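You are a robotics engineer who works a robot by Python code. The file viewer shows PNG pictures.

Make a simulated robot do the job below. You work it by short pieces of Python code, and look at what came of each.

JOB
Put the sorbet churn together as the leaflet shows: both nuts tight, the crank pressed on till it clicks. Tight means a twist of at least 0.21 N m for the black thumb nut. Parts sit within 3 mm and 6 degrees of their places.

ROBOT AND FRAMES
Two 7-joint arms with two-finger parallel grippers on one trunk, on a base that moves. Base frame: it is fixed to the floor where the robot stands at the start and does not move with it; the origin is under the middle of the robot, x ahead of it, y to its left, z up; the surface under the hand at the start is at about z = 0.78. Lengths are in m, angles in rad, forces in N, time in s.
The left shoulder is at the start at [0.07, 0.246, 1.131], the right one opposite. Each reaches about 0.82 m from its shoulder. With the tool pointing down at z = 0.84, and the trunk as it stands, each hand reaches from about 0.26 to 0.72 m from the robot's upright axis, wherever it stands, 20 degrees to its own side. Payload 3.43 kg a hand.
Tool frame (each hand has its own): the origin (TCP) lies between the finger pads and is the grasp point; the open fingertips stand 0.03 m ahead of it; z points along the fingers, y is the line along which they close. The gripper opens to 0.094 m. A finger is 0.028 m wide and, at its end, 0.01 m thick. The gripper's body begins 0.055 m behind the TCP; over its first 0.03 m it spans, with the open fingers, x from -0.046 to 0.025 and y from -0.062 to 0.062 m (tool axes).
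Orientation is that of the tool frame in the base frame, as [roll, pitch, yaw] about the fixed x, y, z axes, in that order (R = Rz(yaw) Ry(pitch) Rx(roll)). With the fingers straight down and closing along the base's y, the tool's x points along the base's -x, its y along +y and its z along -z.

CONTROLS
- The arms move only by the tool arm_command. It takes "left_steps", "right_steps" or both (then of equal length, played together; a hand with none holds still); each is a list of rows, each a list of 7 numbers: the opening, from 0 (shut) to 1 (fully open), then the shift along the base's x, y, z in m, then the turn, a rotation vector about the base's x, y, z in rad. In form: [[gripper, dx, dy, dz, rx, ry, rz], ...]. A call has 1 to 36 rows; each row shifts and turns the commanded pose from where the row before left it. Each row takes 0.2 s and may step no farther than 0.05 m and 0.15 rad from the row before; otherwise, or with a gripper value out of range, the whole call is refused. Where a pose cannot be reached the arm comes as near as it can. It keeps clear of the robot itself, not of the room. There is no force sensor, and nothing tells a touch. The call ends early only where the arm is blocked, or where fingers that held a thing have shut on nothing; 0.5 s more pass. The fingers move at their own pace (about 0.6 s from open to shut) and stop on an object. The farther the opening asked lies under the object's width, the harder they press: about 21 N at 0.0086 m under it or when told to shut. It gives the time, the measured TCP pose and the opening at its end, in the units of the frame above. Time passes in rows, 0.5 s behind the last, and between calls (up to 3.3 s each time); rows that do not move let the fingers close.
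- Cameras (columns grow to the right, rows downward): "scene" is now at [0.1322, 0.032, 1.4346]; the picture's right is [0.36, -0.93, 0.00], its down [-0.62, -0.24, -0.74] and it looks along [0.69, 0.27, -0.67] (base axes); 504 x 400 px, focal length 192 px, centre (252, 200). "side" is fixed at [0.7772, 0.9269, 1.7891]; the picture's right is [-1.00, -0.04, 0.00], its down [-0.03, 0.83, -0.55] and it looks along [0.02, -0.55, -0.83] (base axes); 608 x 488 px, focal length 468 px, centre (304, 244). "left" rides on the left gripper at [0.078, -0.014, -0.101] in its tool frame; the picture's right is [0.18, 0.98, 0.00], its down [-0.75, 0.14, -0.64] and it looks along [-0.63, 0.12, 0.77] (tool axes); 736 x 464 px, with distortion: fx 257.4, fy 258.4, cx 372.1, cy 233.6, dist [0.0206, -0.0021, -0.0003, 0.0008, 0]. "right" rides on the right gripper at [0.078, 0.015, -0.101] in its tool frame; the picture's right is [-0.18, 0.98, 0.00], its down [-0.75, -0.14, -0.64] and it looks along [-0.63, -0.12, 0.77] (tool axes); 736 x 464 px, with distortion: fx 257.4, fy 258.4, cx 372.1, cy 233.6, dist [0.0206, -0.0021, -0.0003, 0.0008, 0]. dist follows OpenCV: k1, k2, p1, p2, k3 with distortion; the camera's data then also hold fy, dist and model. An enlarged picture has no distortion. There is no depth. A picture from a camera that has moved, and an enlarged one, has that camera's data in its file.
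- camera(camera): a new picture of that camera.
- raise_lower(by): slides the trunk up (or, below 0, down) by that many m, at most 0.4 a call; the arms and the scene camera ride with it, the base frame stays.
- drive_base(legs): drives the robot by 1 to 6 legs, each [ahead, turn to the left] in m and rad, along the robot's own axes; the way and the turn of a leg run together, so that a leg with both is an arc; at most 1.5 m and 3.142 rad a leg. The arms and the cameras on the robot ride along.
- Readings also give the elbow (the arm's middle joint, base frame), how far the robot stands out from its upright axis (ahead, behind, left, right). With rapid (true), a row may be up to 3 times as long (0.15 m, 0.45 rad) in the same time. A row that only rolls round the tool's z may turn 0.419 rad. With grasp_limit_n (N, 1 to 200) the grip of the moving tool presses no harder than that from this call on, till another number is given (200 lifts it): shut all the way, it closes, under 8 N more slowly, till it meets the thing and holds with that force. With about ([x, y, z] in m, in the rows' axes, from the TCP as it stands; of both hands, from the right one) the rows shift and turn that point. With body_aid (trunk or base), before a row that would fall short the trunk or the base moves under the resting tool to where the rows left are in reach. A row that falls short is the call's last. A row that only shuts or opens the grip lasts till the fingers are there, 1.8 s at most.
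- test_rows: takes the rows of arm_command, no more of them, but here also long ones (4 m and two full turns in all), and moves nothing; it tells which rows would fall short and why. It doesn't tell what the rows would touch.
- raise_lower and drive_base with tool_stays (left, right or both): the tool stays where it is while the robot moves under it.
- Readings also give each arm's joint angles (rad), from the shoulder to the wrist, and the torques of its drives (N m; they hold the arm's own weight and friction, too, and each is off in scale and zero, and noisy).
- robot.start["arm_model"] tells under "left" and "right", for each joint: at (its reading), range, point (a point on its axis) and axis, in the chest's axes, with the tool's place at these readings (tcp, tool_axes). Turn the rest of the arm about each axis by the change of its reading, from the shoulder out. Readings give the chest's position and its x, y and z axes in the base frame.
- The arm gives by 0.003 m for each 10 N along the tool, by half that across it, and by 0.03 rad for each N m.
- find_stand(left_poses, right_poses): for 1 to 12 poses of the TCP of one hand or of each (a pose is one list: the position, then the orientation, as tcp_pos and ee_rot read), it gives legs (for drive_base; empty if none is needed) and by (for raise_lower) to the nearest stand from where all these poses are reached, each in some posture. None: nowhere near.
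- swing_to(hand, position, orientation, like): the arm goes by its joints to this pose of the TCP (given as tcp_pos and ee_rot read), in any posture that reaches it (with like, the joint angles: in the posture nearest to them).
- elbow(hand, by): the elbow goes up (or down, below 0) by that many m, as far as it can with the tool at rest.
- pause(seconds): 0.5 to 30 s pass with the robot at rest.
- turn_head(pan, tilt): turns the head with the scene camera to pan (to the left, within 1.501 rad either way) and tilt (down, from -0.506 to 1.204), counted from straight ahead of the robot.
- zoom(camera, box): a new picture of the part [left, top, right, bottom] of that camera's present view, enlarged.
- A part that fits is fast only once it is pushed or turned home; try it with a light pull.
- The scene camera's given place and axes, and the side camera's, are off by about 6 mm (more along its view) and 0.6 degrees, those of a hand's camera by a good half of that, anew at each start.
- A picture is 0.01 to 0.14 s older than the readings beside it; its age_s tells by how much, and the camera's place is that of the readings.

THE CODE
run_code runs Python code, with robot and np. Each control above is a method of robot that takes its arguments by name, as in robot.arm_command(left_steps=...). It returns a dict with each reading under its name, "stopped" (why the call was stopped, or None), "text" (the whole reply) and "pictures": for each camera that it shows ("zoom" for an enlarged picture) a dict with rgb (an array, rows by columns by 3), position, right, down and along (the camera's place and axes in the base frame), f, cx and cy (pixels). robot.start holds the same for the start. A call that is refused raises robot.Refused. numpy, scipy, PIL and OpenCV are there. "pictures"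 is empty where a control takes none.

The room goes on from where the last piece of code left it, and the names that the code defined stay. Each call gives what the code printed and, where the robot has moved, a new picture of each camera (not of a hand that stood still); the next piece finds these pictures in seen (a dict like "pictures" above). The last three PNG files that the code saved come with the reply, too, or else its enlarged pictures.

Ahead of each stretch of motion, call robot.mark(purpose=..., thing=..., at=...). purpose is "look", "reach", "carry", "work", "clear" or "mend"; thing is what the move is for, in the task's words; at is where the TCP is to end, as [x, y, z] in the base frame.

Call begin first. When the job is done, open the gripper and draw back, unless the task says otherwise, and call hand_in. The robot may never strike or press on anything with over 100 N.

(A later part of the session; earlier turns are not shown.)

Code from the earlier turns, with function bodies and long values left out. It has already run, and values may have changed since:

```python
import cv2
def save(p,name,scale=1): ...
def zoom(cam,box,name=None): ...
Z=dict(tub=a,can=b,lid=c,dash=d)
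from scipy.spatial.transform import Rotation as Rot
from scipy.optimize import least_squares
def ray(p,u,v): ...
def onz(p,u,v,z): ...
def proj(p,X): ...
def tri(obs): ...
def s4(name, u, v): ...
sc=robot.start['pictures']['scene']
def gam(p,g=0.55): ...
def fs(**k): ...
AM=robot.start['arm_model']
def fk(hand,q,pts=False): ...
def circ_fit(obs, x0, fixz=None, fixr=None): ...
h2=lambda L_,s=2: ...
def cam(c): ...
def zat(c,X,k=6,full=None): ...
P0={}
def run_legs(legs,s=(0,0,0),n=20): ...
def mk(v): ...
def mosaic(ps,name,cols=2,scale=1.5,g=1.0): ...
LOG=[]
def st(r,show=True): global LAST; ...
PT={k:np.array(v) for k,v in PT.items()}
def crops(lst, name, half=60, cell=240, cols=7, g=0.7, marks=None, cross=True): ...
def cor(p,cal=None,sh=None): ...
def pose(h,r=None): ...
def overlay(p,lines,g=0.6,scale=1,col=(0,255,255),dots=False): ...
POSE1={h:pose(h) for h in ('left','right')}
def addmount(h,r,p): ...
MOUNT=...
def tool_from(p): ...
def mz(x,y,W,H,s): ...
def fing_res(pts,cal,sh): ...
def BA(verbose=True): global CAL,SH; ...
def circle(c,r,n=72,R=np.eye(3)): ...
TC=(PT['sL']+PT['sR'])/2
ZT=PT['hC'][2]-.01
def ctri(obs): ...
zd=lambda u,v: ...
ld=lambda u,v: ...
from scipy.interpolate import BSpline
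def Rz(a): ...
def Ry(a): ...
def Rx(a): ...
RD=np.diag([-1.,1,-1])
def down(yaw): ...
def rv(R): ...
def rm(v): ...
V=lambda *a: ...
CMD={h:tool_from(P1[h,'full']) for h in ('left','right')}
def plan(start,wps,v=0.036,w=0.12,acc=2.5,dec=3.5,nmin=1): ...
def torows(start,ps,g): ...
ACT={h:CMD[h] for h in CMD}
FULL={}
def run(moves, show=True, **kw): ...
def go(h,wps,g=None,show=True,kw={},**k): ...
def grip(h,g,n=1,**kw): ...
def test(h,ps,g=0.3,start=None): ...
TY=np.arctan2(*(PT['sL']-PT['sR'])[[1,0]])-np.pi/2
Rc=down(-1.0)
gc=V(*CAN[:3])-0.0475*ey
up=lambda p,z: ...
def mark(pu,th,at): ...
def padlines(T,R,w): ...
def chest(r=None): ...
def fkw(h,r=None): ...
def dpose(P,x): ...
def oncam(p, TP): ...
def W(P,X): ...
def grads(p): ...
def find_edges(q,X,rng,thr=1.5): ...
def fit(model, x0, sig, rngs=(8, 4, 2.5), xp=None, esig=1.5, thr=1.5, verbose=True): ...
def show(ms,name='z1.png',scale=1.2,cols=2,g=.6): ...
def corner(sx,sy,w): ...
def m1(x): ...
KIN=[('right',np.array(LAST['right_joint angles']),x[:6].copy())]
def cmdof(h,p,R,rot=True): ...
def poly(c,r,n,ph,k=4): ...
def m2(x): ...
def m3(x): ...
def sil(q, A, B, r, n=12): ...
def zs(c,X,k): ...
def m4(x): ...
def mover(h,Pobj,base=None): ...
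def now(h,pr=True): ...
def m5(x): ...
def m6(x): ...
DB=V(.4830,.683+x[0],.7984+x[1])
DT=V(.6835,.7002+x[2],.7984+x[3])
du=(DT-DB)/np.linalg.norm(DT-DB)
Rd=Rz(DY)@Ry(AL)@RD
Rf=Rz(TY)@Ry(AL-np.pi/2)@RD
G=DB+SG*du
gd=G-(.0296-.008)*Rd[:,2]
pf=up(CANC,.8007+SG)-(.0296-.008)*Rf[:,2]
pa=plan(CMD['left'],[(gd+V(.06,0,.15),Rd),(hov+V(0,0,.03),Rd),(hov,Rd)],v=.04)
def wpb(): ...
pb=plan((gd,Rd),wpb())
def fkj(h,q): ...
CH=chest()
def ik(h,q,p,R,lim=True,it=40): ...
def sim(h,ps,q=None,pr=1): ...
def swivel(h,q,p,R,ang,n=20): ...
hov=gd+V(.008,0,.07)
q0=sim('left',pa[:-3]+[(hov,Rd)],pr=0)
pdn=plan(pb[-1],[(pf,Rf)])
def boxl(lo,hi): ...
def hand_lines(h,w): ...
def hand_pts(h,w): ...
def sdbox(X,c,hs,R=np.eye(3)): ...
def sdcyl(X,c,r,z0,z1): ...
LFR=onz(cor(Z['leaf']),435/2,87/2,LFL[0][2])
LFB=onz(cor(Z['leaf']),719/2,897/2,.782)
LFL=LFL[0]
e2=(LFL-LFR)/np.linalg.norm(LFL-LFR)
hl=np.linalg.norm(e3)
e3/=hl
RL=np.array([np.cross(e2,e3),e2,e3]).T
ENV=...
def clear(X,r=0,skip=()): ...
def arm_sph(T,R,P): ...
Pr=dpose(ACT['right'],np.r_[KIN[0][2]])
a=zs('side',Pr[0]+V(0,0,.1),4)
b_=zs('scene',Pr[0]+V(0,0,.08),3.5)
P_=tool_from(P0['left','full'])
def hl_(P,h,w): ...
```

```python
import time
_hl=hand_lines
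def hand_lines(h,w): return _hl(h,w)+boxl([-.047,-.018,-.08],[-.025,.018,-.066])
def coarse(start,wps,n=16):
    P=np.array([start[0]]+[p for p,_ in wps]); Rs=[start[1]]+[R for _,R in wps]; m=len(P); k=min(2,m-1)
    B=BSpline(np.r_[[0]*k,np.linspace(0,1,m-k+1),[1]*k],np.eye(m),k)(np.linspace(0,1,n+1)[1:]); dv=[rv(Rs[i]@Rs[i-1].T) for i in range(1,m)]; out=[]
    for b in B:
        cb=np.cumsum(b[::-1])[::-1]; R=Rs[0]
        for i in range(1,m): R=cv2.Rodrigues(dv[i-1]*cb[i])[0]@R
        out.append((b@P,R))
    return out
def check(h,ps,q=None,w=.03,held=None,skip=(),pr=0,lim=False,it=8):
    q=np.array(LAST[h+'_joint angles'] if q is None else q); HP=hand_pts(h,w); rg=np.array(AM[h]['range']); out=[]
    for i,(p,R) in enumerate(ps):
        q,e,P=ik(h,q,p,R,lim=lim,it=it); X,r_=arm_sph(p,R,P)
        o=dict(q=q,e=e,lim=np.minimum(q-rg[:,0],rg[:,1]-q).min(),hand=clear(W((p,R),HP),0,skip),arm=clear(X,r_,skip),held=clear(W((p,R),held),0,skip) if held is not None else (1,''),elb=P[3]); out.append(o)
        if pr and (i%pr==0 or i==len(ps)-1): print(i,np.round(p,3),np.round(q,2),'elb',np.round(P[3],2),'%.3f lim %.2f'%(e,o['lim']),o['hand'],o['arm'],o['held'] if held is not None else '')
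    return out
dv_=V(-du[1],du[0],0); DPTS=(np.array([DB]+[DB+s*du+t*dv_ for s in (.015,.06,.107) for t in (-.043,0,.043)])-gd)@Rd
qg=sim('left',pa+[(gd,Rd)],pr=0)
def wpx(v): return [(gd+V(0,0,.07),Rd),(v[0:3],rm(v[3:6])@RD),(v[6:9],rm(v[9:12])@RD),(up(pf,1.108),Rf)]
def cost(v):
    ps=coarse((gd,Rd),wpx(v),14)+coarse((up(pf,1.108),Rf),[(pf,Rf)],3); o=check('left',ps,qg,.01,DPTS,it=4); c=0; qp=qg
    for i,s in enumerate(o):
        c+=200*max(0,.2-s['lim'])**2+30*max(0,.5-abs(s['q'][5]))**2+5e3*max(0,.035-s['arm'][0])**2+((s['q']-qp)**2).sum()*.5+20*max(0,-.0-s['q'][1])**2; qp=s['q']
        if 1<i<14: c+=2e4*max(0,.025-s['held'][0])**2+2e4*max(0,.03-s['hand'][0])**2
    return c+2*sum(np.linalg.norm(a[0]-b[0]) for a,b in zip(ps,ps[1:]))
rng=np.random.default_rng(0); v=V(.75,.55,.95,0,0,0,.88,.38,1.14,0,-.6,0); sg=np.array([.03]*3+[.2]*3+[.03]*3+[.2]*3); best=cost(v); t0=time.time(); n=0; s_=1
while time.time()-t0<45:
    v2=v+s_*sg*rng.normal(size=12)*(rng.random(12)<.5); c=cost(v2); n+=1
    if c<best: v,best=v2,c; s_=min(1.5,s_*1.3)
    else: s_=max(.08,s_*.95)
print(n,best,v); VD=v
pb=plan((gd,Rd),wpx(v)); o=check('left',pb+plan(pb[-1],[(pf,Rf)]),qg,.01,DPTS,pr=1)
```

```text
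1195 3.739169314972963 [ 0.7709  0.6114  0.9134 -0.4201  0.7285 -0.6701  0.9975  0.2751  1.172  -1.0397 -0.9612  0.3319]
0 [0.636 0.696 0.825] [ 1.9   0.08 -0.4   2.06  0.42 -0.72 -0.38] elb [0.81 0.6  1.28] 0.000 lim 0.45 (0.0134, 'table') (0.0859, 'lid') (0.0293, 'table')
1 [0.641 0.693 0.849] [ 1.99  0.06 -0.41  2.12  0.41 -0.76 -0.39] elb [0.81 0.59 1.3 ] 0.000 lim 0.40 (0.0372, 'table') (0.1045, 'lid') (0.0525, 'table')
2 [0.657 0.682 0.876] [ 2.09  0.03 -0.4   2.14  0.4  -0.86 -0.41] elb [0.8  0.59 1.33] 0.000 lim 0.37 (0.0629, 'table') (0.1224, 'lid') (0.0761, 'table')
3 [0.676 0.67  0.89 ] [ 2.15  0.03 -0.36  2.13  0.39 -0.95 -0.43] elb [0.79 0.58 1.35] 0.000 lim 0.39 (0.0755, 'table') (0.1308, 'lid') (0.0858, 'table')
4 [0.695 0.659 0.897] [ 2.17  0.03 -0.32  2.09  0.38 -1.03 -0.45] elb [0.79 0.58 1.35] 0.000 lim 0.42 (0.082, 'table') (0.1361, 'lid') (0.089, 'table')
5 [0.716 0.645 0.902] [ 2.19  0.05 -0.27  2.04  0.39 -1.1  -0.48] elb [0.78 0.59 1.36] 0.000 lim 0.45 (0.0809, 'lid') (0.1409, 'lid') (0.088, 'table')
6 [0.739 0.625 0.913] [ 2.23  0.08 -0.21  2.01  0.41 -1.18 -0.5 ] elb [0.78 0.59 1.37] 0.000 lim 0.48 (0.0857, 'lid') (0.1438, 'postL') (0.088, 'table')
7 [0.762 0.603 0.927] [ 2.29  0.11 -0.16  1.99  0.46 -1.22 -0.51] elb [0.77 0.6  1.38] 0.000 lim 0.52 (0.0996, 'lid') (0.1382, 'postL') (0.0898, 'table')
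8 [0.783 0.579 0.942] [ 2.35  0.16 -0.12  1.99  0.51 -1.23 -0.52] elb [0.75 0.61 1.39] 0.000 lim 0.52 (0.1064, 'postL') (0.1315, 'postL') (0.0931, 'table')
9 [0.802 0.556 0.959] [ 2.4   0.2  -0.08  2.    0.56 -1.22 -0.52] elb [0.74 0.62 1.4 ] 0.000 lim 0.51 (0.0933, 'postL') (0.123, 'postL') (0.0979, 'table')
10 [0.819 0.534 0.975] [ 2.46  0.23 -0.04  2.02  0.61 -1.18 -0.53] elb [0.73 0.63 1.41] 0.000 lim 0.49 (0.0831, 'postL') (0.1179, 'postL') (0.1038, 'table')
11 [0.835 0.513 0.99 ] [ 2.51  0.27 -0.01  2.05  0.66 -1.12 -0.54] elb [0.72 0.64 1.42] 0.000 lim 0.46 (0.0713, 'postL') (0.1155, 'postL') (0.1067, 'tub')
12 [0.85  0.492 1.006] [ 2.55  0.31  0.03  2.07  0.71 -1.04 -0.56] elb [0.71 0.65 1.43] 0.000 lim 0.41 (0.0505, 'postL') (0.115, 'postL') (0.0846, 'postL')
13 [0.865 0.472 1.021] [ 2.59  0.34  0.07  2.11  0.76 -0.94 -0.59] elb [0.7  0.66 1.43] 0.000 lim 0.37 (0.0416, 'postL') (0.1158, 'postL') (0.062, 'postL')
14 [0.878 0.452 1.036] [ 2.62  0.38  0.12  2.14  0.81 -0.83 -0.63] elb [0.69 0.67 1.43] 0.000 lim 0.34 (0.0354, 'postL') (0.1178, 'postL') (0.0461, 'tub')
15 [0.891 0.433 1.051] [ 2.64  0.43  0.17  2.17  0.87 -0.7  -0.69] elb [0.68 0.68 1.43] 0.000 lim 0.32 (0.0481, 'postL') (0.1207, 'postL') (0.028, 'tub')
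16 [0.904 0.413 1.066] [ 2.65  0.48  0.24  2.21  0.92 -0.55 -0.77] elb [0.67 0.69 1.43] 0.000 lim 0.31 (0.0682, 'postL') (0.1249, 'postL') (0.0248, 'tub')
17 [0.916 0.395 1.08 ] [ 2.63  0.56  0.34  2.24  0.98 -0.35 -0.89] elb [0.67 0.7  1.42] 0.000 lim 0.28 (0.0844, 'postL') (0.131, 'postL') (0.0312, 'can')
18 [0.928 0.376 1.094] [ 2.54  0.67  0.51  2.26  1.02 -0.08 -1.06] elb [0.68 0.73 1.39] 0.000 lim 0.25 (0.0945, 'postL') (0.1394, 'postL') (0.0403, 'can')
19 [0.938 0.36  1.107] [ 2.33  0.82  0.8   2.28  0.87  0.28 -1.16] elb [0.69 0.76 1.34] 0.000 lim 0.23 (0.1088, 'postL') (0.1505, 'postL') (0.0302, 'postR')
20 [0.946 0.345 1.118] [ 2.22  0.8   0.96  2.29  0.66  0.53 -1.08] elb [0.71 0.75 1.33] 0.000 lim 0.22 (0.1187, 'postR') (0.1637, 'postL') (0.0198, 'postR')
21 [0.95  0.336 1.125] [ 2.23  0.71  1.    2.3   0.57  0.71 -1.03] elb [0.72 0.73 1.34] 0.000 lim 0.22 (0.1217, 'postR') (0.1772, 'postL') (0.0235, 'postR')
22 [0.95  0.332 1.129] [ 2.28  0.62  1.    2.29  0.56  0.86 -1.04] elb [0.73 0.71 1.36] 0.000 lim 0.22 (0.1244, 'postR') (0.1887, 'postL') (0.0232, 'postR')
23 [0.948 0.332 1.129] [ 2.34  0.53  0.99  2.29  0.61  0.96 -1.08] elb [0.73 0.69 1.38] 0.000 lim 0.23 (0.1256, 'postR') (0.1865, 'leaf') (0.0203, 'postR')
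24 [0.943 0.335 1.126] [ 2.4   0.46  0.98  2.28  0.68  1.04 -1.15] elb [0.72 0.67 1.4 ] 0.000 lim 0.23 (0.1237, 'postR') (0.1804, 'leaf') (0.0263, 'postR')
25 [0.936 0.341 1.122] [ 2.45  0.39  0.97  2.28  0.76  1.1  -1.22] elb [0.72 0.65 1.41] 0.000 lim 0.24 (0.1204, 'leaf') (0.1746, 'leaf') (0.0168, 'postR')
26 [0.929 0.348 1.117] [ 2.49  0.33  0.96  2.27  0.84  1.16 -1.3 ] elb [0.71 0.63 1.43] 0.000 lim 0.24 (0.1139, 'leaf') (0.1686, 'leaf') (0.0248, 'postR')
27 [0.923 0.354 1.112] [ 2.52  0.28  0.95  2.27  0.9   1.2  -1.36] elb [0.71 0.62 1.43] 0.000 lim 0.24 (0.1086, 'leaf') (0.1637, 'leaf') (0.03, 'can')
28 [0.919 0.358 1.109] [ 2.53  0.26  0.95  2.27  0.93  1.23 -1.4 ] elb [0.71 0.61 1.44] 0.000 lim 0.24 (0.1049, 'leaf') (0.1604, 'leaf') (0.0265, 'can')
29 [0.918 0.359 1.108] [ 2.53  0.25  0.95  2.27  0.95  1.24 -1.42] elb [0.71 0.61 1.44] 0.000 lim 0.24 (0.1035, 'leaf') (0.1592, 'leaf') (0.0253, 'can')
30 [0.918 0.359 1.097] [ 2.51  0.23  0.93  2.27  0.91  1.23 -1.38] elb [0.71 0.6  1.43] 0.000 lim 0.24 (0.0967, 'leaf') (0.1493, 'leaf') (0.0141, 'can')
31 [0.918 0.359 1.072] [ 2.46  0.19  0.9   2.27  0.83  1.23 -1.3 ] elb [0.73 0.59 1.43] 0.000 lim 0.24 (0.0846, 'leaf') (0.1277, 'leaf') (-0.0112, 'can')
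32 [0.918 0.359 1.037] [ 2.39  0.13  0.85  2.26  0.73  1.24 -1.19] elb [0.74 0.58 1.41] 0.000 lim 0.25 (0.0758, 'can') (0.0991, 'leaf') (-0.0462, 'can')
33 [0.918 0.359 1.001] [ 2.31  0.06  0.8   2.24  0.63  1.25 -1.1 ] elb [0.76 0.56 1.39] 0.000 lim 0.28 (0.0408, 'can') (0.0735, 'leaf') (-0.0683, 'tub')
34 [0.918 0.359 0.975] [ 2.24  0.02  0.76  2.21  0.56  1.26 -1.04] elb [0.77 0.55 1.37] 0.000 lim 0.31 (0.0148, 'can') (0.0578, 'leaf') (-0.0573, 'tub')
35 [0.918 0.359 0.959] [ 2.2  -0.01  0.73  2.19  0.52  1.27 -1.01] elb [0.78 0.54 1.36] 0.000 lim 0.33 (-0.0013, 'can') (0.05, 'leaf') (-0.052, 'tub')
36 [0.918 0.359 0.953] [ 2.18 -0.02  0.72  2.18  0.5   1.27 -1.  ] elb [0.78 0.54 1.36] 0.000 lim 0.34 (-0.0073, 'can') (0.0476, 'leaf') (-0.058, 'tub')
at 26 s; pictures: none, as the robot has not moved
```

```python
def wrapq(q):
    q=np.array(q); q[4:]=(q[4:]+np.pi)%(2*np.pi)-np.pi; return q
def flip(h,q,p,R):
    q=np.array(q,float); best=None
    for a in (2.5,-2.5):
        def f(w): return rv(R@fkj(h,np.r_[q[:4],w[0],-q[5],w[1]])[1].T)
        s=least_squares(f,[q[4]+a,q[6]-a])
        if s.cost<1e-6: return wrapq(np.r_[q[:4],s.x[0],-q[5],s.x[1]])
qf=o[-1]['q']; qh=o[29]['q']
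for nm,q0,p,R in (('pick',qg,gd,Rd),('hover',qh,up(pf,1.108),Rf),('final',qf,pf,Rf)):
    print(nm)
    for ang in (.6,.3,1e-4,-.3,-.6,-.9,-1.2):
        q=wrapq(swivel('left',q0,p,R,ang)); P=fkj('left',q)[2]; fq=flip('left',q,p,R); print('  %.1f'%ang,np.round(q,2),None if fq is None else np.round(fq[4:],2),np.round(P[3],2),clear(*arm_sph(p,R,P)))
```

```text
pick
  0.6 [ 1.59 -0.38 -0.7   2.03  1.32 -1.05 -0.84] [-2.39  1.05  1.74] [0.81 0.48 1.19] (0.0753, 'lid')
  0.3 [ 1.75 -0.15 -0.52  2.03  0.92 -0.83 -0.69] [-2.66  0.83  2.02] [0.82 0.54 1.24] (0.0753, 'lid')
  0.0 [ 1.86  0.09 -0.39  2.03  0.42 -0.7  -0.38] [-3.08  0.7   2.4 ] [0.81 0.6  1.27] (0.0753, 'lid')
  -0.3 [ 1.95  0.35 -0.27  2.03 -0.1  -0.71  0.04] [2.67 0.71 2.82] [0.79 0.67 1.29] (0.0753, 'lid')
  -0.6 [ 2.02  0.61 -0.17  2.03 -0.52 -0.85  0.42] [2.18 0.85 3.12] [0.75 0.73 1.29] (0.0753, 'lid')
  -0.9 [ 2.06  0.88 -0.07  2.03 -0.77 -1.08  0.69] [ 1.79  1.08 -3.03] [0.7  0.79 1.27] (0.0753, 'lid')
  -1.2 [ 2.06  1.16  0.07  2.03 -0.92 -1.35  0.89] [ 1.46  1.35 -3.01] [0.64 0.82 1.24] (0.0753, 'lid')
hover
  0.6 [ 2.96 -0.14  0.73  2.27  1.37  0.64 -1.13] [-1.44 -0.64  2.34] [0.61 0.5  1.49] (0.1592, 'leaf')
  0.3 [ 2.76  0.07  0.82  2.27  1.16  0.94 -1.25] [-1.49 -0.94  2.39] [0.66 0.56 1.47] (0.1592, 'leaf')
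  0.0 [ 2.53  0.25  0.95  2.27  0.95  1.24 -1.42] [-1.51 -1.24  2.41] [0.71 0.61 1.44] (0.1592, 'leaf')
  -0.3 [ 2.28  0.4   1.12  2.27  0.71  1.53 -1.62] [-1.53 -1.53  2.42] [0.75 0.65 1.38] (0.1592, 'leaf')
  -0.6 [ 1.98  0.49  1.34  2.27  0.45  1.83 -1.86] [-1.54 -1.83  2.43] [0.78 0.68 1.31] (0.1592, 'leaf')
  -0.9 [ 1.66  0.52  1.59  2.27  0.13  2.12 -2.16] [-1.55 -2.12  2.44] [0.79 0.68 1.24] (0.1592, 'leaf')
  -1.2 [ 1.34  0.48  1.83  2.27 -0.26  2.41 -2.54] [-1.56 -2.41  2.45] [0.79 0.67 1.16] (0.1592, 'leaf')
final
  0.6 [ 2.53 -0.47  0.59  2.18  0.73  0.8  -0.45] [-1.99 -0.8   3.1 ] [0.7  0.41 1.4 ] (0.0476, 'leaf')
  0.3 [ 2.36 -0.24  0.64  2.18  0.64  1.04 -0.73] [-1.94 -1.04  2.96] [0.75 0.48 1.39] (0.0476, 'leaf')
  0.0 [ 2.18 -0.02  0.72  2.18  0.5   1.27 -1.  ] [-1.93 -1.27  2.85] [0.78 0.54 1.36] (0.0476, 'leaf')
  -0.3 [ 1.98  0.18  0.85  2.18  0.32  1.49 -1.26] [-1.95 -1.49  2.75] [0.8  0.59 1.31] (0.0476, 'leaf')
  -0.6 [ 1.75  0.34  1.02  2.18  0.12  1.7  -1.54] [-1.99 -1.7   2.64] [0.81 0.64 1.25] (0.0476, 'leaf')
  -0.9 [ 1.48  0.46  1.23  2.18 -0.12  1.88 -1.83] [-2.06 -1.88  2.51] [0.8  0.67 1.18] (0.0475, 'leaf')
  -1.2 [ 1.17  0.52  1.49  2.18 -0.36  2.02 -2.13] [-2.16 -2.02  2.35] [0.77 0.68 1.11] (0.0475, 'leaf')
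at 26 s; pictures: none, as the robot has not moved
```

```python
SW=np.linspace(0,-1.3,14); QS=np.array([swivel('left',qg,gd,Rd,a-1e-4) for a in SW])
qs=lambda a:np.array([np.interp(-a,-SW,QS[:,j]) for j in range(7)])
def cost(v):
    ps=coarse((gd,Rd),wpx(v),20)+coarse((up(pf,1.108),Rf),[(pf,Rf)],3); qp=qs(v[12]); o=check('left',ps,qp,.01,DPTS,it=3); c=0
    for i,s in enumerate(o):
        c+=200*max(0,.22-s['lim'])**2+30*max(0,.65+s['q'][5])**2+5e3*max(0,.04-s['arm'][0])**2+((s['q']-qp)**2).sum()*.5+20*max(0,-.0-s['q'][1])**2+50*s['e']; qp=s['q']
        if 1<i<20: c+=2e4*max(0,.025-s['held'][0])**2+2e4*max(0,.03-s['hand'][0])**2
    return c+4*sum(np.linalg.norm(a[0]-b[0]) for a,b in zip(ps,ps[1:]))+.7*(v[[3,5,9,11]]**2).sum()
v=V(.76,.55,.98,0,.5,0,.86,.38,1.12,0,-.3,0,-.9); sg=np.array([.03]*3+[.2]*3+[.03]*3+[.2]*3+[.15]); best=cost(v); t0=time.time(); n=0; s_=1; print(best)
while time.time()-t0<45:
    v2=v+s_*sg*rng.normal(size=13)*(rng.random(13)<.5); v2[12]=np.clip(v2[12],-1.3,0); c=cost(v2); n+=1
    if c<best: v,best=v2,c; s_=min(1.5,s_*1.3)
    else: s_=max(.08,s_*.95)
print(n,best,v); VD=v
pb=plan((gd,Rd),wpx(v)); o=check('left',pb+plan(pb[-1],[(pf,Rf)]),qs(v[12]),.01,DPTS,pr=1)
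```

```text
726.2554705177329
927 3.830086051754085 [ 0.7226  0.5347  0.8504  0.5745  0.3693 -0.0111  0.8635  0.4245  1.1115  0.4284 -0.3232 -0.2464 -1.3   ]
0 [0.636 0.696 0.825] [ 2.13  1.27  0.07  2.07 -0.95 -1.49  0.97] elb [0.61 0.83 1.23] 0.000 lim 0.45 (0.0135, 'table') (0.0862, 'lid') (0.0294, 'table')
1 [0.639 0.689 0.849] [ 2.31  1.28 -0.04  2.15 -0.94 -1.56  1.05] elb [0.6  0.83 1.25] 0.000 lim 0.37 (0.0367, 'table') (0.1054, 'lid') (0.0508, 'table')
2 [0.652 0.664 0.868] [ 2.28  1.17  0.06  2.25 -0.97 -1.53  1.2 ] elb [0.62 0.82 1.26] 0.000 lim 0.26 (0.0539, 'table') (0.1224, 'lid') (0.0588, 'table')
3 [0.667 0.638 0.87 ] [ 2.13  1.03  0.24  2.29 -1.01 -1.49  1.37] elb [0.67 0.8  1.27] 0.000 lim 0.22 (0.0552, 'table') (0.1309, 'lid') (0.0502, 'table')
4 [0.681 0.611 0.866] [ 2.02  0.85  0.37  2.29 -1.04 -1.44  1.53] elb [0.71 0.77 1.27] 0.000 lim 0.22 (0.0503, 'table') (0.1054, 'postL') (0.0361, 'table')
5 [0.698 0.584 0.867] [ 1.96  0.67  0.47  2.28 -1.04 -1.43  1.68] elb [0.75 0.73 1.28] 0.000 lim 0.23 (0.0499, 'table') (0.0852, 'postL') (0.0261, 'table')
6 [0.717 0.557 0.876] [ 1.96  0.52  0.55  2.27 -1.01 -1.45  1.8 ] elb [0.78 0.69 1.29] 0.000 lim 0.24 (0.0597, 'table') (0.0815, 'postL') (0.0256, 'table')
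7 [0.736 0.533 0.894] [ 2.    0.42  0.62  2.27 -0.97 -1.48  1.87] elb [0.78 0.67 1.3 ] 0.000 lim 0.24 (0.0779, 'table') (0.0883, 'postL') (0.0337, 'table')
8 [0.754 0.514 0.917] [ 2.07  0.36  0.68  2.28 -0.94 -1.51  1.91] elb [0.78 0.65 1.32] 0.000 lim 0.24 (0.0773, 'tub') (0.0966, 'tub') (0.0477, 'table')
9 [0.771 0.498 0.943] [ 2.14  0.33  0.74  2.29 -0.9  -1.55  1.92] elb [0.78 0.64 1.34] 0.000 lim 0.23 (0.0769, 'tub') (0.0966, 'leaf') (0.0655, 'table')
10 [0.788 0.484 0.971] [ 2.21  0.33  0.8   2.29 -0.88 -1.58  1.92] elb [0.77 0.64 1.36] 0.000 lim 0.22 (0.0864, 'tub') (0.1045, 'leaf') (0.086, 'table')
11 [0.804 0.471 1.   ] [ 2.28  0.34  0.85  2.3  -0.86 -1.6   1.9 ] elb [0.75 0.64 1.38] 0.000 lim 0.22 (0.0819, 'tub') (0.1198, 'leaf') (0.0931, 'tub')
12 [0.82  0.457 1.028] [ 2.34  0.36  0.91  2.29 -0.86 -1.61  1.89] elb [0.74 0.64 1.39] 0.000 lim 0.22 (0.0816, 'postL') (0.1369, 'leaf') (0.0813, 'tub')
13 [0.838 0.442 1.053] [ 2.39  0.37  0.96  2.28 -0.89 -1.6   1.89] elb [0.73 0.65 1.4 ] 0.000 lim 0.23 (0.0739, 'postL') (0.1525, 'leaf') (0.078, 'tub')
14 [0.855 0.427 1.073] [ 2.41  0.39  1.    2.27 -0.95 -1.58  1.91] elb [0.72 0.65 1.41] 0.000 lim 0.24 (0.0789, 'postL') (0.1641, 'leaf') (0.0637, 'tub')
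15 [0.869 0.412 1.087] [ 2.43  0.39  1.02  2.27 -1.03 -1.54  1.96] elb [0.72 0.65 1.41] 0.000 lim 0.25 (0.089, 'postL') (0.1719, 'leaf') (0.0383, 'tub')
16 [0.882 0.399 1.097] [ 2.43  0.39  1.04  2.27 -1.13 -1.49  2.03] elb [0.72 0.65 1.41] 0.000 lim 0.25 (0.0948, 'postL') (0.176, 'leaf') (0.0359, 'tub')
17 [0.894 0.387 1.103] [ 2.43  0.38  1.04  2.27 -1.24 -1.45  2.11] elb [0.72 0.65 1.41] 0.000 lim 0.25 (0.1016, 'postL') (0.1764, 'leaf') (0.03, 'can')
18 [0.905 0.375 1.107] [ 2.43  0.36  1.04  2.27 -1.35 -1.41  2.23] elb [0.72 0.64 1.41] 0.000 lim 0.25 (0.1078, 'leaf') (0.1723, 'leaf') (0.0246, 'can')
19 [0.912 0.366 1.108] [ 2.42  0.34  1.03  2.27 -1.44 -1.39  2.33] elb [0.73 0.64 1.41] 0.000 lim 0.24 (0.105, 'leaf') (0.1659, 'leaf') (0.025, 'can')
20 [0.916 0.361 1.108] [ 2.42  0.33  1.03  2.27 -1.5  -1.38  2.39] elb [0.73 0.63 1.41] 0.000 lim 0.24 (0.1039, 'leaf') (0.1611, 'leaf') (0.0252, 'can')
21 [0.918 0.359 1.108] [ 2.41  0.33  1.02  2.27 -1.52 -1.38  2.42] elb [0.73 0.63 1.41] 0.000 lim 0.24 (0.1035, 'leaf') (0.1592, 'leaf') (0.0253, 'can')
22 [0.918 0.359 1.097] [ 2.39  0.31  1.01  2.27 -1.56 -1.38  2.45] elb [0.73 0.63 1.41] 0.000 lim 0.24 (0.0967, 'leaf') (0.1493, 'leaf') (0.0141, 'can')
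23 [0.918 0.359 1.072] [ 2.35  0.27  0.97  2.27 -1.63 -1.37  2.51] elb [0.75 0.62 1.4 ] 0.000 lim 0.24 (0.0846, 'leaf') (0.1277, 'leaf') (-0.0112, 'can')
24 [0.918 0.359 1.037] [ 2.28  0.22  0.91  2.26 -1.73 -1.37  2.61] elb [0.76 0.6  1.38] 0.000 lim 0.25 (0.0758, 'can') (0.0991, 'leaf') (-0.0462, 'can')
25 [0.918 0.359 1.001] [ 2.2   0.16  0.86  2.23 -1.83 -1.38  2.69] elb [0.78 0.59 1.37] 0.000 lim 0.28 (0.0408, 'can') (0.0735, 'leaf') (-0.0683, 'tub')
26 [0.918 0.359 0.975] [ 2.13  0.12  0.82  2.21 -1.89 -1.39  2.75] elb [0.79 0.58 1.35] 0.000 lim 0.25 (0.0148, 'can') (0.0578, 'leaf') (-0.0573, 'tub')
27 [0.918 0.359 0.959] [ 2.09  0.1   0.8   2.19 -1.93 -1.4   2.78] elb [0.79 0.57 1.34] 0.000 lim 0.22 (-0.0013, 'can') (0.05, 'leaf') (-0.052, 'tub')
28 [0.918 0.359 0.953] [ 2.08  0.09  0.79  2.18 -1.94 -1.4   2.79] elb [0.8  0.57 1.33] 0.000 lim 0.21 (-0.0073, 'can') (0.0475, 'leaf') (-0.058, 'tub')
at 26 s; pictures: none, as the robot has not moved
```

```python
v=V(.745,.545,.93,.2,.35,0,.875,.41,1.125,.15,-.42,0,-1.3); VD=v
pb=plan((gd,Rd),wpx(v)); o=check('left',pb+plan(pb[-1],[(pf,Rf)]),qs(v[12]),.01,DPTS,pr=2)
hov=gd+V(.01,0,.075)
qh=sim('left',plan((gd,Rd),[(hov,Rd)]),qs(-1.3),pr=0); print(qh)
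qn=np.array(LAST['left_joint angles'])
for t in np.linspace(0,1,9):
    T,R,P,_=fkj('left',qn+(qh-qn)*t); print(np.round(T,3),np.round(P[3],2),clear(W((T,R),hand_pts('left',.094))),clear(*arm_sph(T,R,P)))
```

```text
0 [0.636 0.696 0.825] [ 2.13  1.27  0.07  2.07 -0.95 -1.49  0.97] elb [0.61 0.83 1.23] 0.000 lim 0.45 (0.0135, 'table') (0.0862, 'lid') (0.0294, 'table')
2 [0.652 0.673 0.877] [ 2.48  1.24 -0.11  2.23 -0.9  -1.57  1.1 ] elb [0.6  0.83 1.27] 0.000 lim 0.28 (0.0645, 'table') (0.1309, 'lid') (0.0729, 'table')
4 [0.689 0.622 0.907] [ 2.34  1.11  0.2   2.34 -0.91 -1.52  1.31] elb [0.64 0.81 1.29] 0.000 lim 0.17 (0.0923, 'table') (0.1486, 'postL') (0.0816, 'table')
6 [0.729 0.569 0.932] [ 2.27  0.9   0.45  2.38 -0.91 -1.43  1.48] elb [0.68 0.78 1.31] 0.000 lim 0.13 (0.1164, 'table') (0.1226, 'postL') (0.084, 'table')
8 [0.767 0.524 0.97 ] [ 2.32  0.75  0.62  2.4  -0.89 -1.39  1.61] elb [0.7  0.74 1.35] 0.000 lim 0.12 (0.1042, 'postL') (0.1269, 'postL') (0.0998, 'table')
10 [0.803 0.485 1.017] [ 2.42  0.64  0.76  2.38 -0.87 -1.37  1.71] elb [0.7  0.72 1.38] 0.000 lim 0.13 (0.0959, 'postL') (0.1495, 'postL') (0.0983, 'tub')
12 [0.838 0.448 1.065] [ 2.5   0.56  0.87  2.34 -0.9  -1.35  1.8 ] elb [0.69 0.69 1.41] 0.000 lim 0.17 (0.0805, 'postL') (0.186, 'postL') (0.0787, 'tub')
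14 [0.871 0.412 1.098] [ 2.55  0.46  0.94  2.3  -1.05 -1.29  1.94] elb [0.69 0.67 1.43] 0.000 lim 0.21 (0.0956, 'postL') (0.1916, 'leaf') (0.0425, 'tub')
16 [0.9  0.38 1.11] [ 2.57  0.34  0.95  2.28 -1.3  -1.22  2.17] elb [0.7  0.63 1.44] 0.000 lim 0.23 (0.1099, 'postL') (0.1822, 'leaf') (0.0274, 'can')
18 [0.916 0.362 1.109] [ 2.56  0.24  0.93  2.27 -1.48 -1.2   2.37] elb [0.7  0.61 1.44] 0.000 lim 0.24 (0.1048, 'leaf') (0.1627, 'leaf') (0.0258, 'can')
20 [0.918 0.359 1.097] [ 2.54  0.21  0.91  2.27 -1.55 -1.2   2.44] elb [0.71 0.6  1.44] 0.000 lim 0.24 (0.0967, 'leaf') (0.1493, 'leaf') (0.0141, 'can')
22 [0.918 0.359 1.037] [ 2.42  0.1   0.83  2.26 -1.73 -1.2   2.64] elb [0.74 0.57 1.42] 0.000 lim 0.25 (0.0758, 'can') (0.0991, 'leaf') (-0.0462, 'can')
24 [0.918 0.359 0.975] [ 2.26 -0.01  0.75  2.21 -1.89 -1.23  2.81] elb [0.77 0.54 1.38] 0.000 lim 0.19 (0.0148, 'can') (0.0577, 'leaf') (-0.0573, 'tub')
26 [0.918 0.359 0.953] [ 2.2  -0.04  0.72  2.18 -1.93 -1.25  2.86] elb [0.78 0.53 1.36] 0.000 lim 0.14 (-0.0073, 'can') (0.0475, 'leaf') (-0.058, 'tub')
[ 2.6316  1.2099 -0.2744  2.1899 -0.7943 -1.6079  0.9924]
[0.891 0.728 1.243] [0.62 0.54 1.49] (0.1986, 'wall') (0.186, 'wall')
[0.854 0.752 1.183] [0.63 0.58 1.48] (0.212, 'wall') (0.185, 'wall')
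[0.815 0.764 1.128] [0.64 0.63 1.47] (0.2318, 'wall') (0.1905, 'wall')
[0.777 0.768 1.078] [0.64 0.68 1.45] (0.2387, 'lid') (0.2019, 'wall')
[0.741 0.766 1.033] [0.64 0.72 1.43] (0.1972, 'lid') (0.218, 'wall')
[0.709 0.757 0.992] [0.63 0.75 1.4 ] (0.1681, 'lid') (0.2376, 'wall')
[0.682 0.742 0.954] [0.62 0.79 1.36] (0.1419, 'table') (0.2044, 'lid')
[0.66  0.722 0.92 ] [0.61 0.81 1.32] (0.1077, 'table') (0.1677, 'lid')
[0.645 0.696 0.889] [0.59 0.83 1.28] (0.0773, 'table') (0.1405, 'lid')
at 26 s; pictures: none, as the robot has not moved
```

```python
def swing(h,p,R,like):
    r=st(robot.swing_to(hand=h,position=[float(x) for x in p],orientation=[float(x) for x in Rot.from_matrix(R).as_euler('xyz')],like=[float(x) for x in like]),False)
    CMD[h]=(np.array(p),R); now(h); addmount(h,r,FULL[h])
    print('t',r['clock'],r['stopped'],'q',np.array(r[h+'_joint angles']),'elbow',r[h+'_elbow'],'chest',r['chest position'])
    if r['stopped']: raise RuntimeError(r['text'])
    return r
mark('reach','dasher',gd)
r=swing('left',hov,Rd,qh)
a=zs('left',G,1.6); a2=zs('left',G+.03*du,3.5); c=zs('scene',hov,5); d=zs('side',hov-V(0,0,.04),4)
Pl=ACT['left']; ln=padlines(*Pl,.094)+[[DB,DT]]
mosaic([overlay(p,ln,scale=1.25) for p in (a,a2,c,d)],'z1.png',scale=1)
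```

```text
left at [0.6457 0.6966 0.8886] err mm [ 0.5  0.3 -0.6] rot [ 0.005  0.004 -0.003]
t 28.2 None q [ 2.569  1.105 -0.253  2.196 -0.766 -1.503  0.923] elbow [0.6108, 0.8167, 1.2987] chest [0.4766, 0.301, 1.21]
at 28 s; pictures: scene, left, side, z1.png
```

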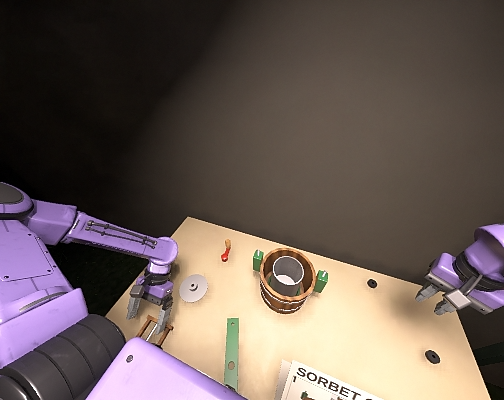

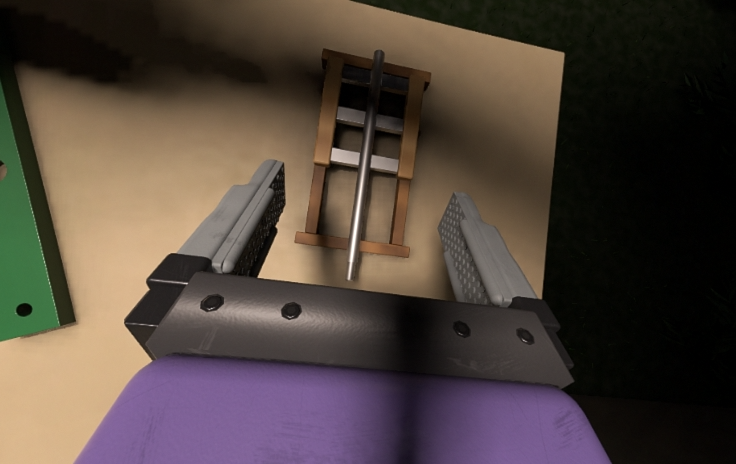

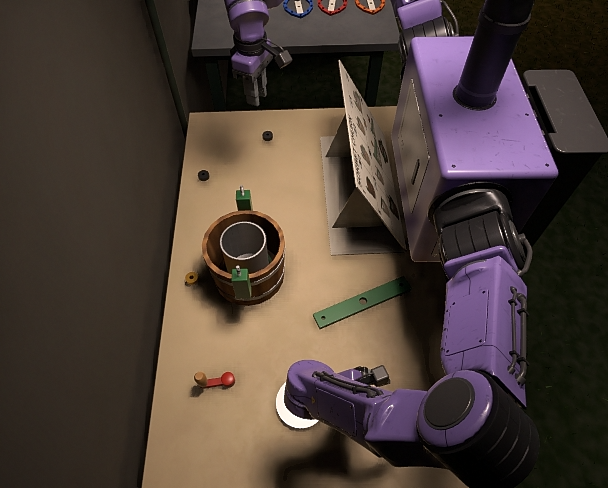

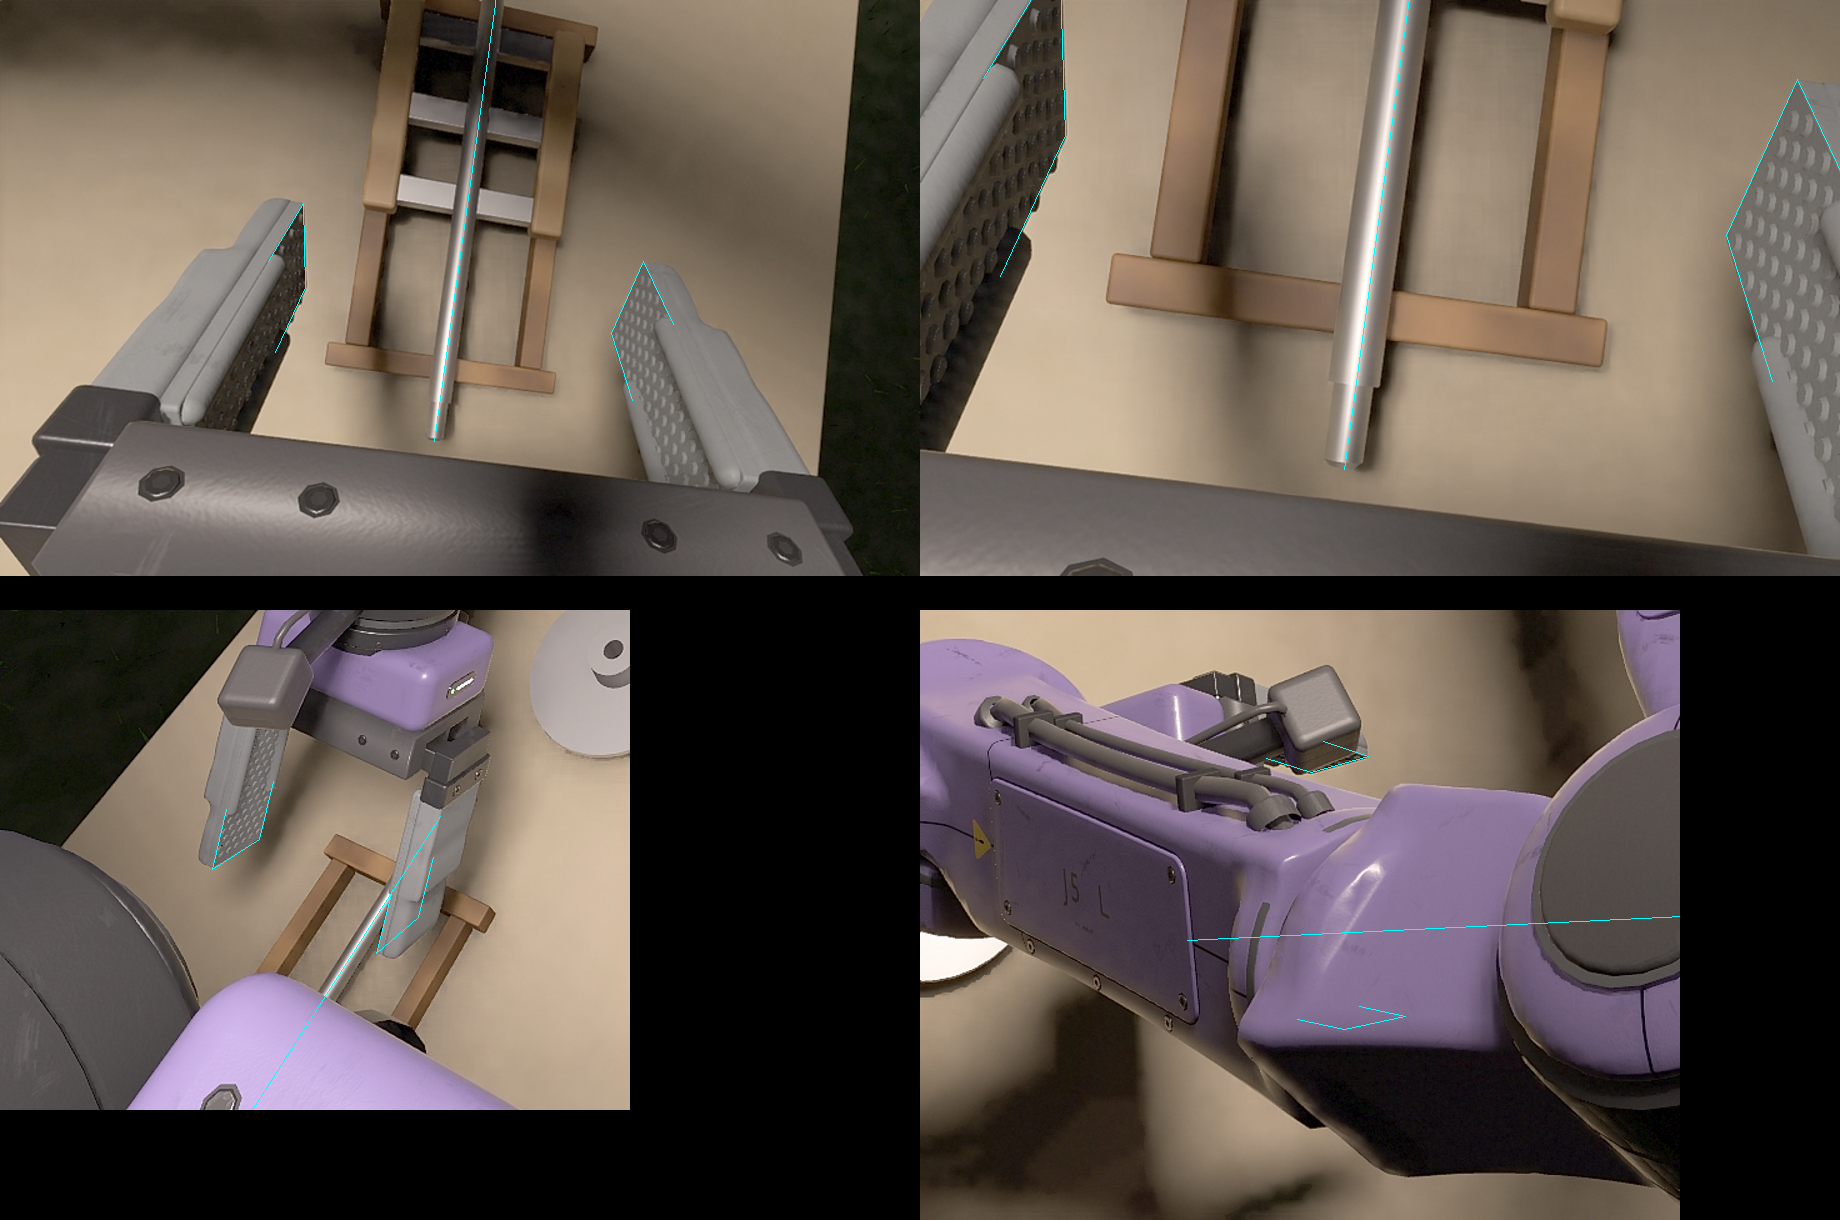

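```python
v=V(.74,.535,.905,.38,.35,0,.872,.415,1.12,.28,-.38,-.1,-1.3); VD=v
p0=plan(CMD['left'],[(gd,Rd)],v=.016)
pb=plan((gd,Rd),wpx(v)); o=check('left',p0+pb+plan(pb[-1],[(pf,Rf)]),None,.01,DPTS,pr=3)
r=test('left',[(gd,Rd)]+pb+plan(pb[-1],[(pf,Rf)])); print(len(p0),len(pb),[np.round(p[2],3) for p,_ in p0])
```

```text
0 [0.645 0.696 0.885] [ 2.54  1.12 -0.24  2.18 -0.78 -1.5   0.92] elb [0.61 0.82 1.29] 0.000 lim 0.33 (0.0729, 'table') (0.1365, 'lid') (0.0889, 'table')
3 [0.64  0.696 0.847] [ 2.31  1.21 -0.07  2.11 -0.88 -1.48  0.94] elb [0.61 0.83 1.26] 0.000 lim 0.40 (0.0352, 'table') (0.1035, 'lid') (0.0512, 'table')
6 [0.636 0.696 0.817] [ 2.07  1.21  0.09  2.04 -0.94 -1.42  0.93] elb [0.62 0.83 1.24] 0.000 lim 0.47 (0.0047, 'table') (0.0775, 'lid') (0.0207, 'table')
9 [0.639 0.69  0.849] [ 2.32  1.23 -0.06  2.14 -0.92 -1.5   1.  ] elb [0.61 0.83 1.25] 0.000 lim 0.37 (0.0366, 'table') (0.1054, 'lid') (0.0513, 'table')
12 [0.687 0.616 0.895] [ 2.23  0.95  0.25  2.34 -0.95 -1.43  1.37] elb [0.68 0.79 1.3 ] 0.000 lim 0.18 (0.0791, 'table') (0.1296, 'postL') (0.0665, 'table')
15 [0.744 0.539 0.93 ] [ 2.2   0.6   0.56  2.35 -0.92 -1.38  1.67] elb [0.74 0.71 1.34] 0.000 lim 0.16 (0.1017, 'postL') (0.1045, 'postL') (0.0691, 'table')
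18 [0.797 0.483 0.998] [ 2.36  0.46  0.77  2.34 -0.85 -1.42  1.78] elb [0.73 0.67 1.39] 0.000 lim 0.18 (0.0906, 'tub') (0.1354, 'postL') (0.0999, 'tub')
21 [0.848 0.435 1.071] [ 2.5   0.42  0.91  2.29 -0.9  -1.42  1.84] elb [0.71 0.66 1.42] 0.000 lim 0.22 (0.0789, 'postL') (0.176, 'leaf') (0.071, 'tub')
24 [0.891 0.39  1.106] [ 2.55  0.35  0.96  2.27 -1.19 -1.29  2.06] elb [0.7  0.64 1.44] 0.000 lim 0.24 (0.1025, 'postL') (0.183, 'leaf') (0.0341, 'can')
27 [0.916 0.362 1.108] [ 2.55  0.25  0.94  2.27 -1.49 -1.22  2.38] elb [0.71 0.61 1.44] 0.000 lim 0.24 (0.1044, 'leaf') (0.1619, 'leaf') (0.0255, 'can')
30 [0.918 0.359 1.072] [ 2.47  0.18  0.89  2.27 -1.63 -1.22  2.52] elb [0.72 0.59 1.43] 0.000 lim 0.24 (0.0846, 'leaf') (0.1277, 'leaf') (-0.0112, 'can')
33 [0.918 0.359 0.975] [ 2.24  0.01  0.76  2.21 -1.89 -1.25  2.8 ] elb [0.77 0.55 1.38] 0.000 lim 0.20 (0.0148, 'can') (0.0577, 'leaf') (-0.0573, 'tub')
35 [0.918 0.359 0.953] [ 2.18 -0.02  0.72  2.18 -1.93 -1.27  2.85] elb [0.78 0.54 1.36] 0.000 lim 0.15 (-0.0073, 'can') (0.0475, 'leaf') (-0.058, 'tub')
every row is in reach
8 21 [np.float64(0.885), np.float64(0.875), np.float64(0.861), np.float64(0.847), np.float64(0.833), np.float64(0.823), np.float64(0.817), np.float64(0.814)]
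at 28 s; pictures: scene, side
```

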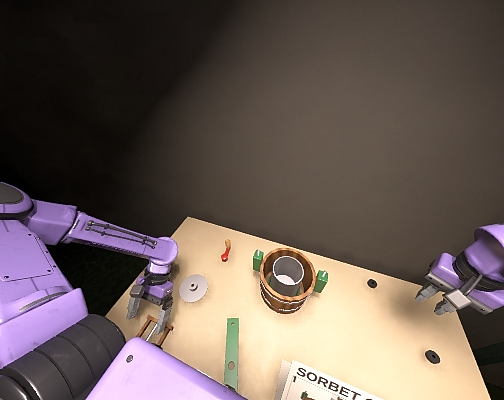

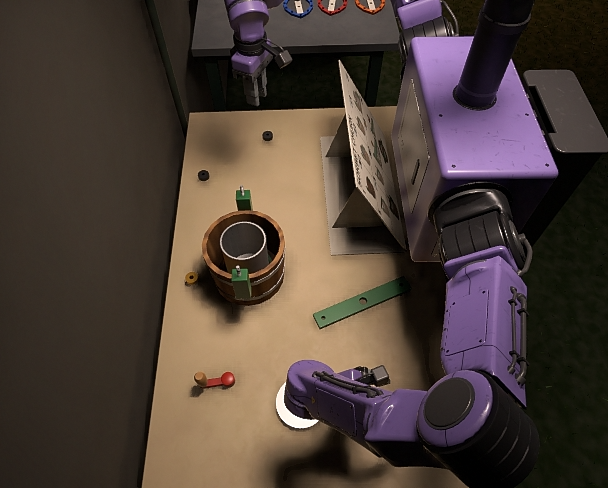

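```python
r=run({'left':(p0,0.3)})
r=grip('left',0.0); assert .005<r['left_gripper_width']<.015
GD=ACT['left']; ga=zs('left',G-.03*du,1.3)
mark('carry','dasher',pf)
r=go('left',[(gd+V(.002,-.004,.04),Rd)],v=.018)
gb=zs('left',G-.03*du+V(0,0,.04),1.3); c=zs('scene',G+V(0,0,.04),5)
DREL=(np.array([DB,DT])-GD[0])@GD[1]
mosaic([overlay(ga,[[DB,DT]],scale=1.25),overlay(gb,[W(ACT['left'],DREL)],scale=1.25),overlay(c,[W(ACT['left'],DREL)],scale=1.25)],'z1.png',scale=1)
```

```text
left n 8 t 30.2 at [0.6372 0.6957 0.8138] err mm [ 2.  -0.5 -0.4] rot [ 0.     0.006 -0.003] w 0.0279
   q [ 2.053  1.192  0.103  2.033 -0.93  -1.4    0.916] tq [ 6.65 -5.    4.56  1.56  0.26 -0.47 -0.11] elbow [0.6307 0.8251 1.2341] chest 1.2114
left n 1 t 30.7 at [0.6373 0.6957 0.8136] err mm [ 2.1 -0.5 -0.6] rot [ 0.     0.005 -0.002] w 0.0093
   q [ 2.051  1.192  0.105  2.032 -0.93  -1.4    0.915] tq [ 6.95 -4.54  4.26  1.71  0.36 -0.66 -0.1 ] elbow [0.6307 0.8251 1.2341] chest 1.2114
left n 5 t 32.1 at [0.6391 0.6914 0.8541] err mm [ 1.9 -0.8 -0.1] rot [ 0.001 -0.003 -0.002] w 0.0093
   q [ 2.389  1.216 -0.127  2.147 -0.881 -1.503  0.97 ] tq [ 6.55 -8.27  4.51  1.71  0.62 -0.82 -0.11] elbow [0.606  0.8284 1.2637] chest 1.2094
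at 32 s; pictures: scene, left, side, z1.png
```

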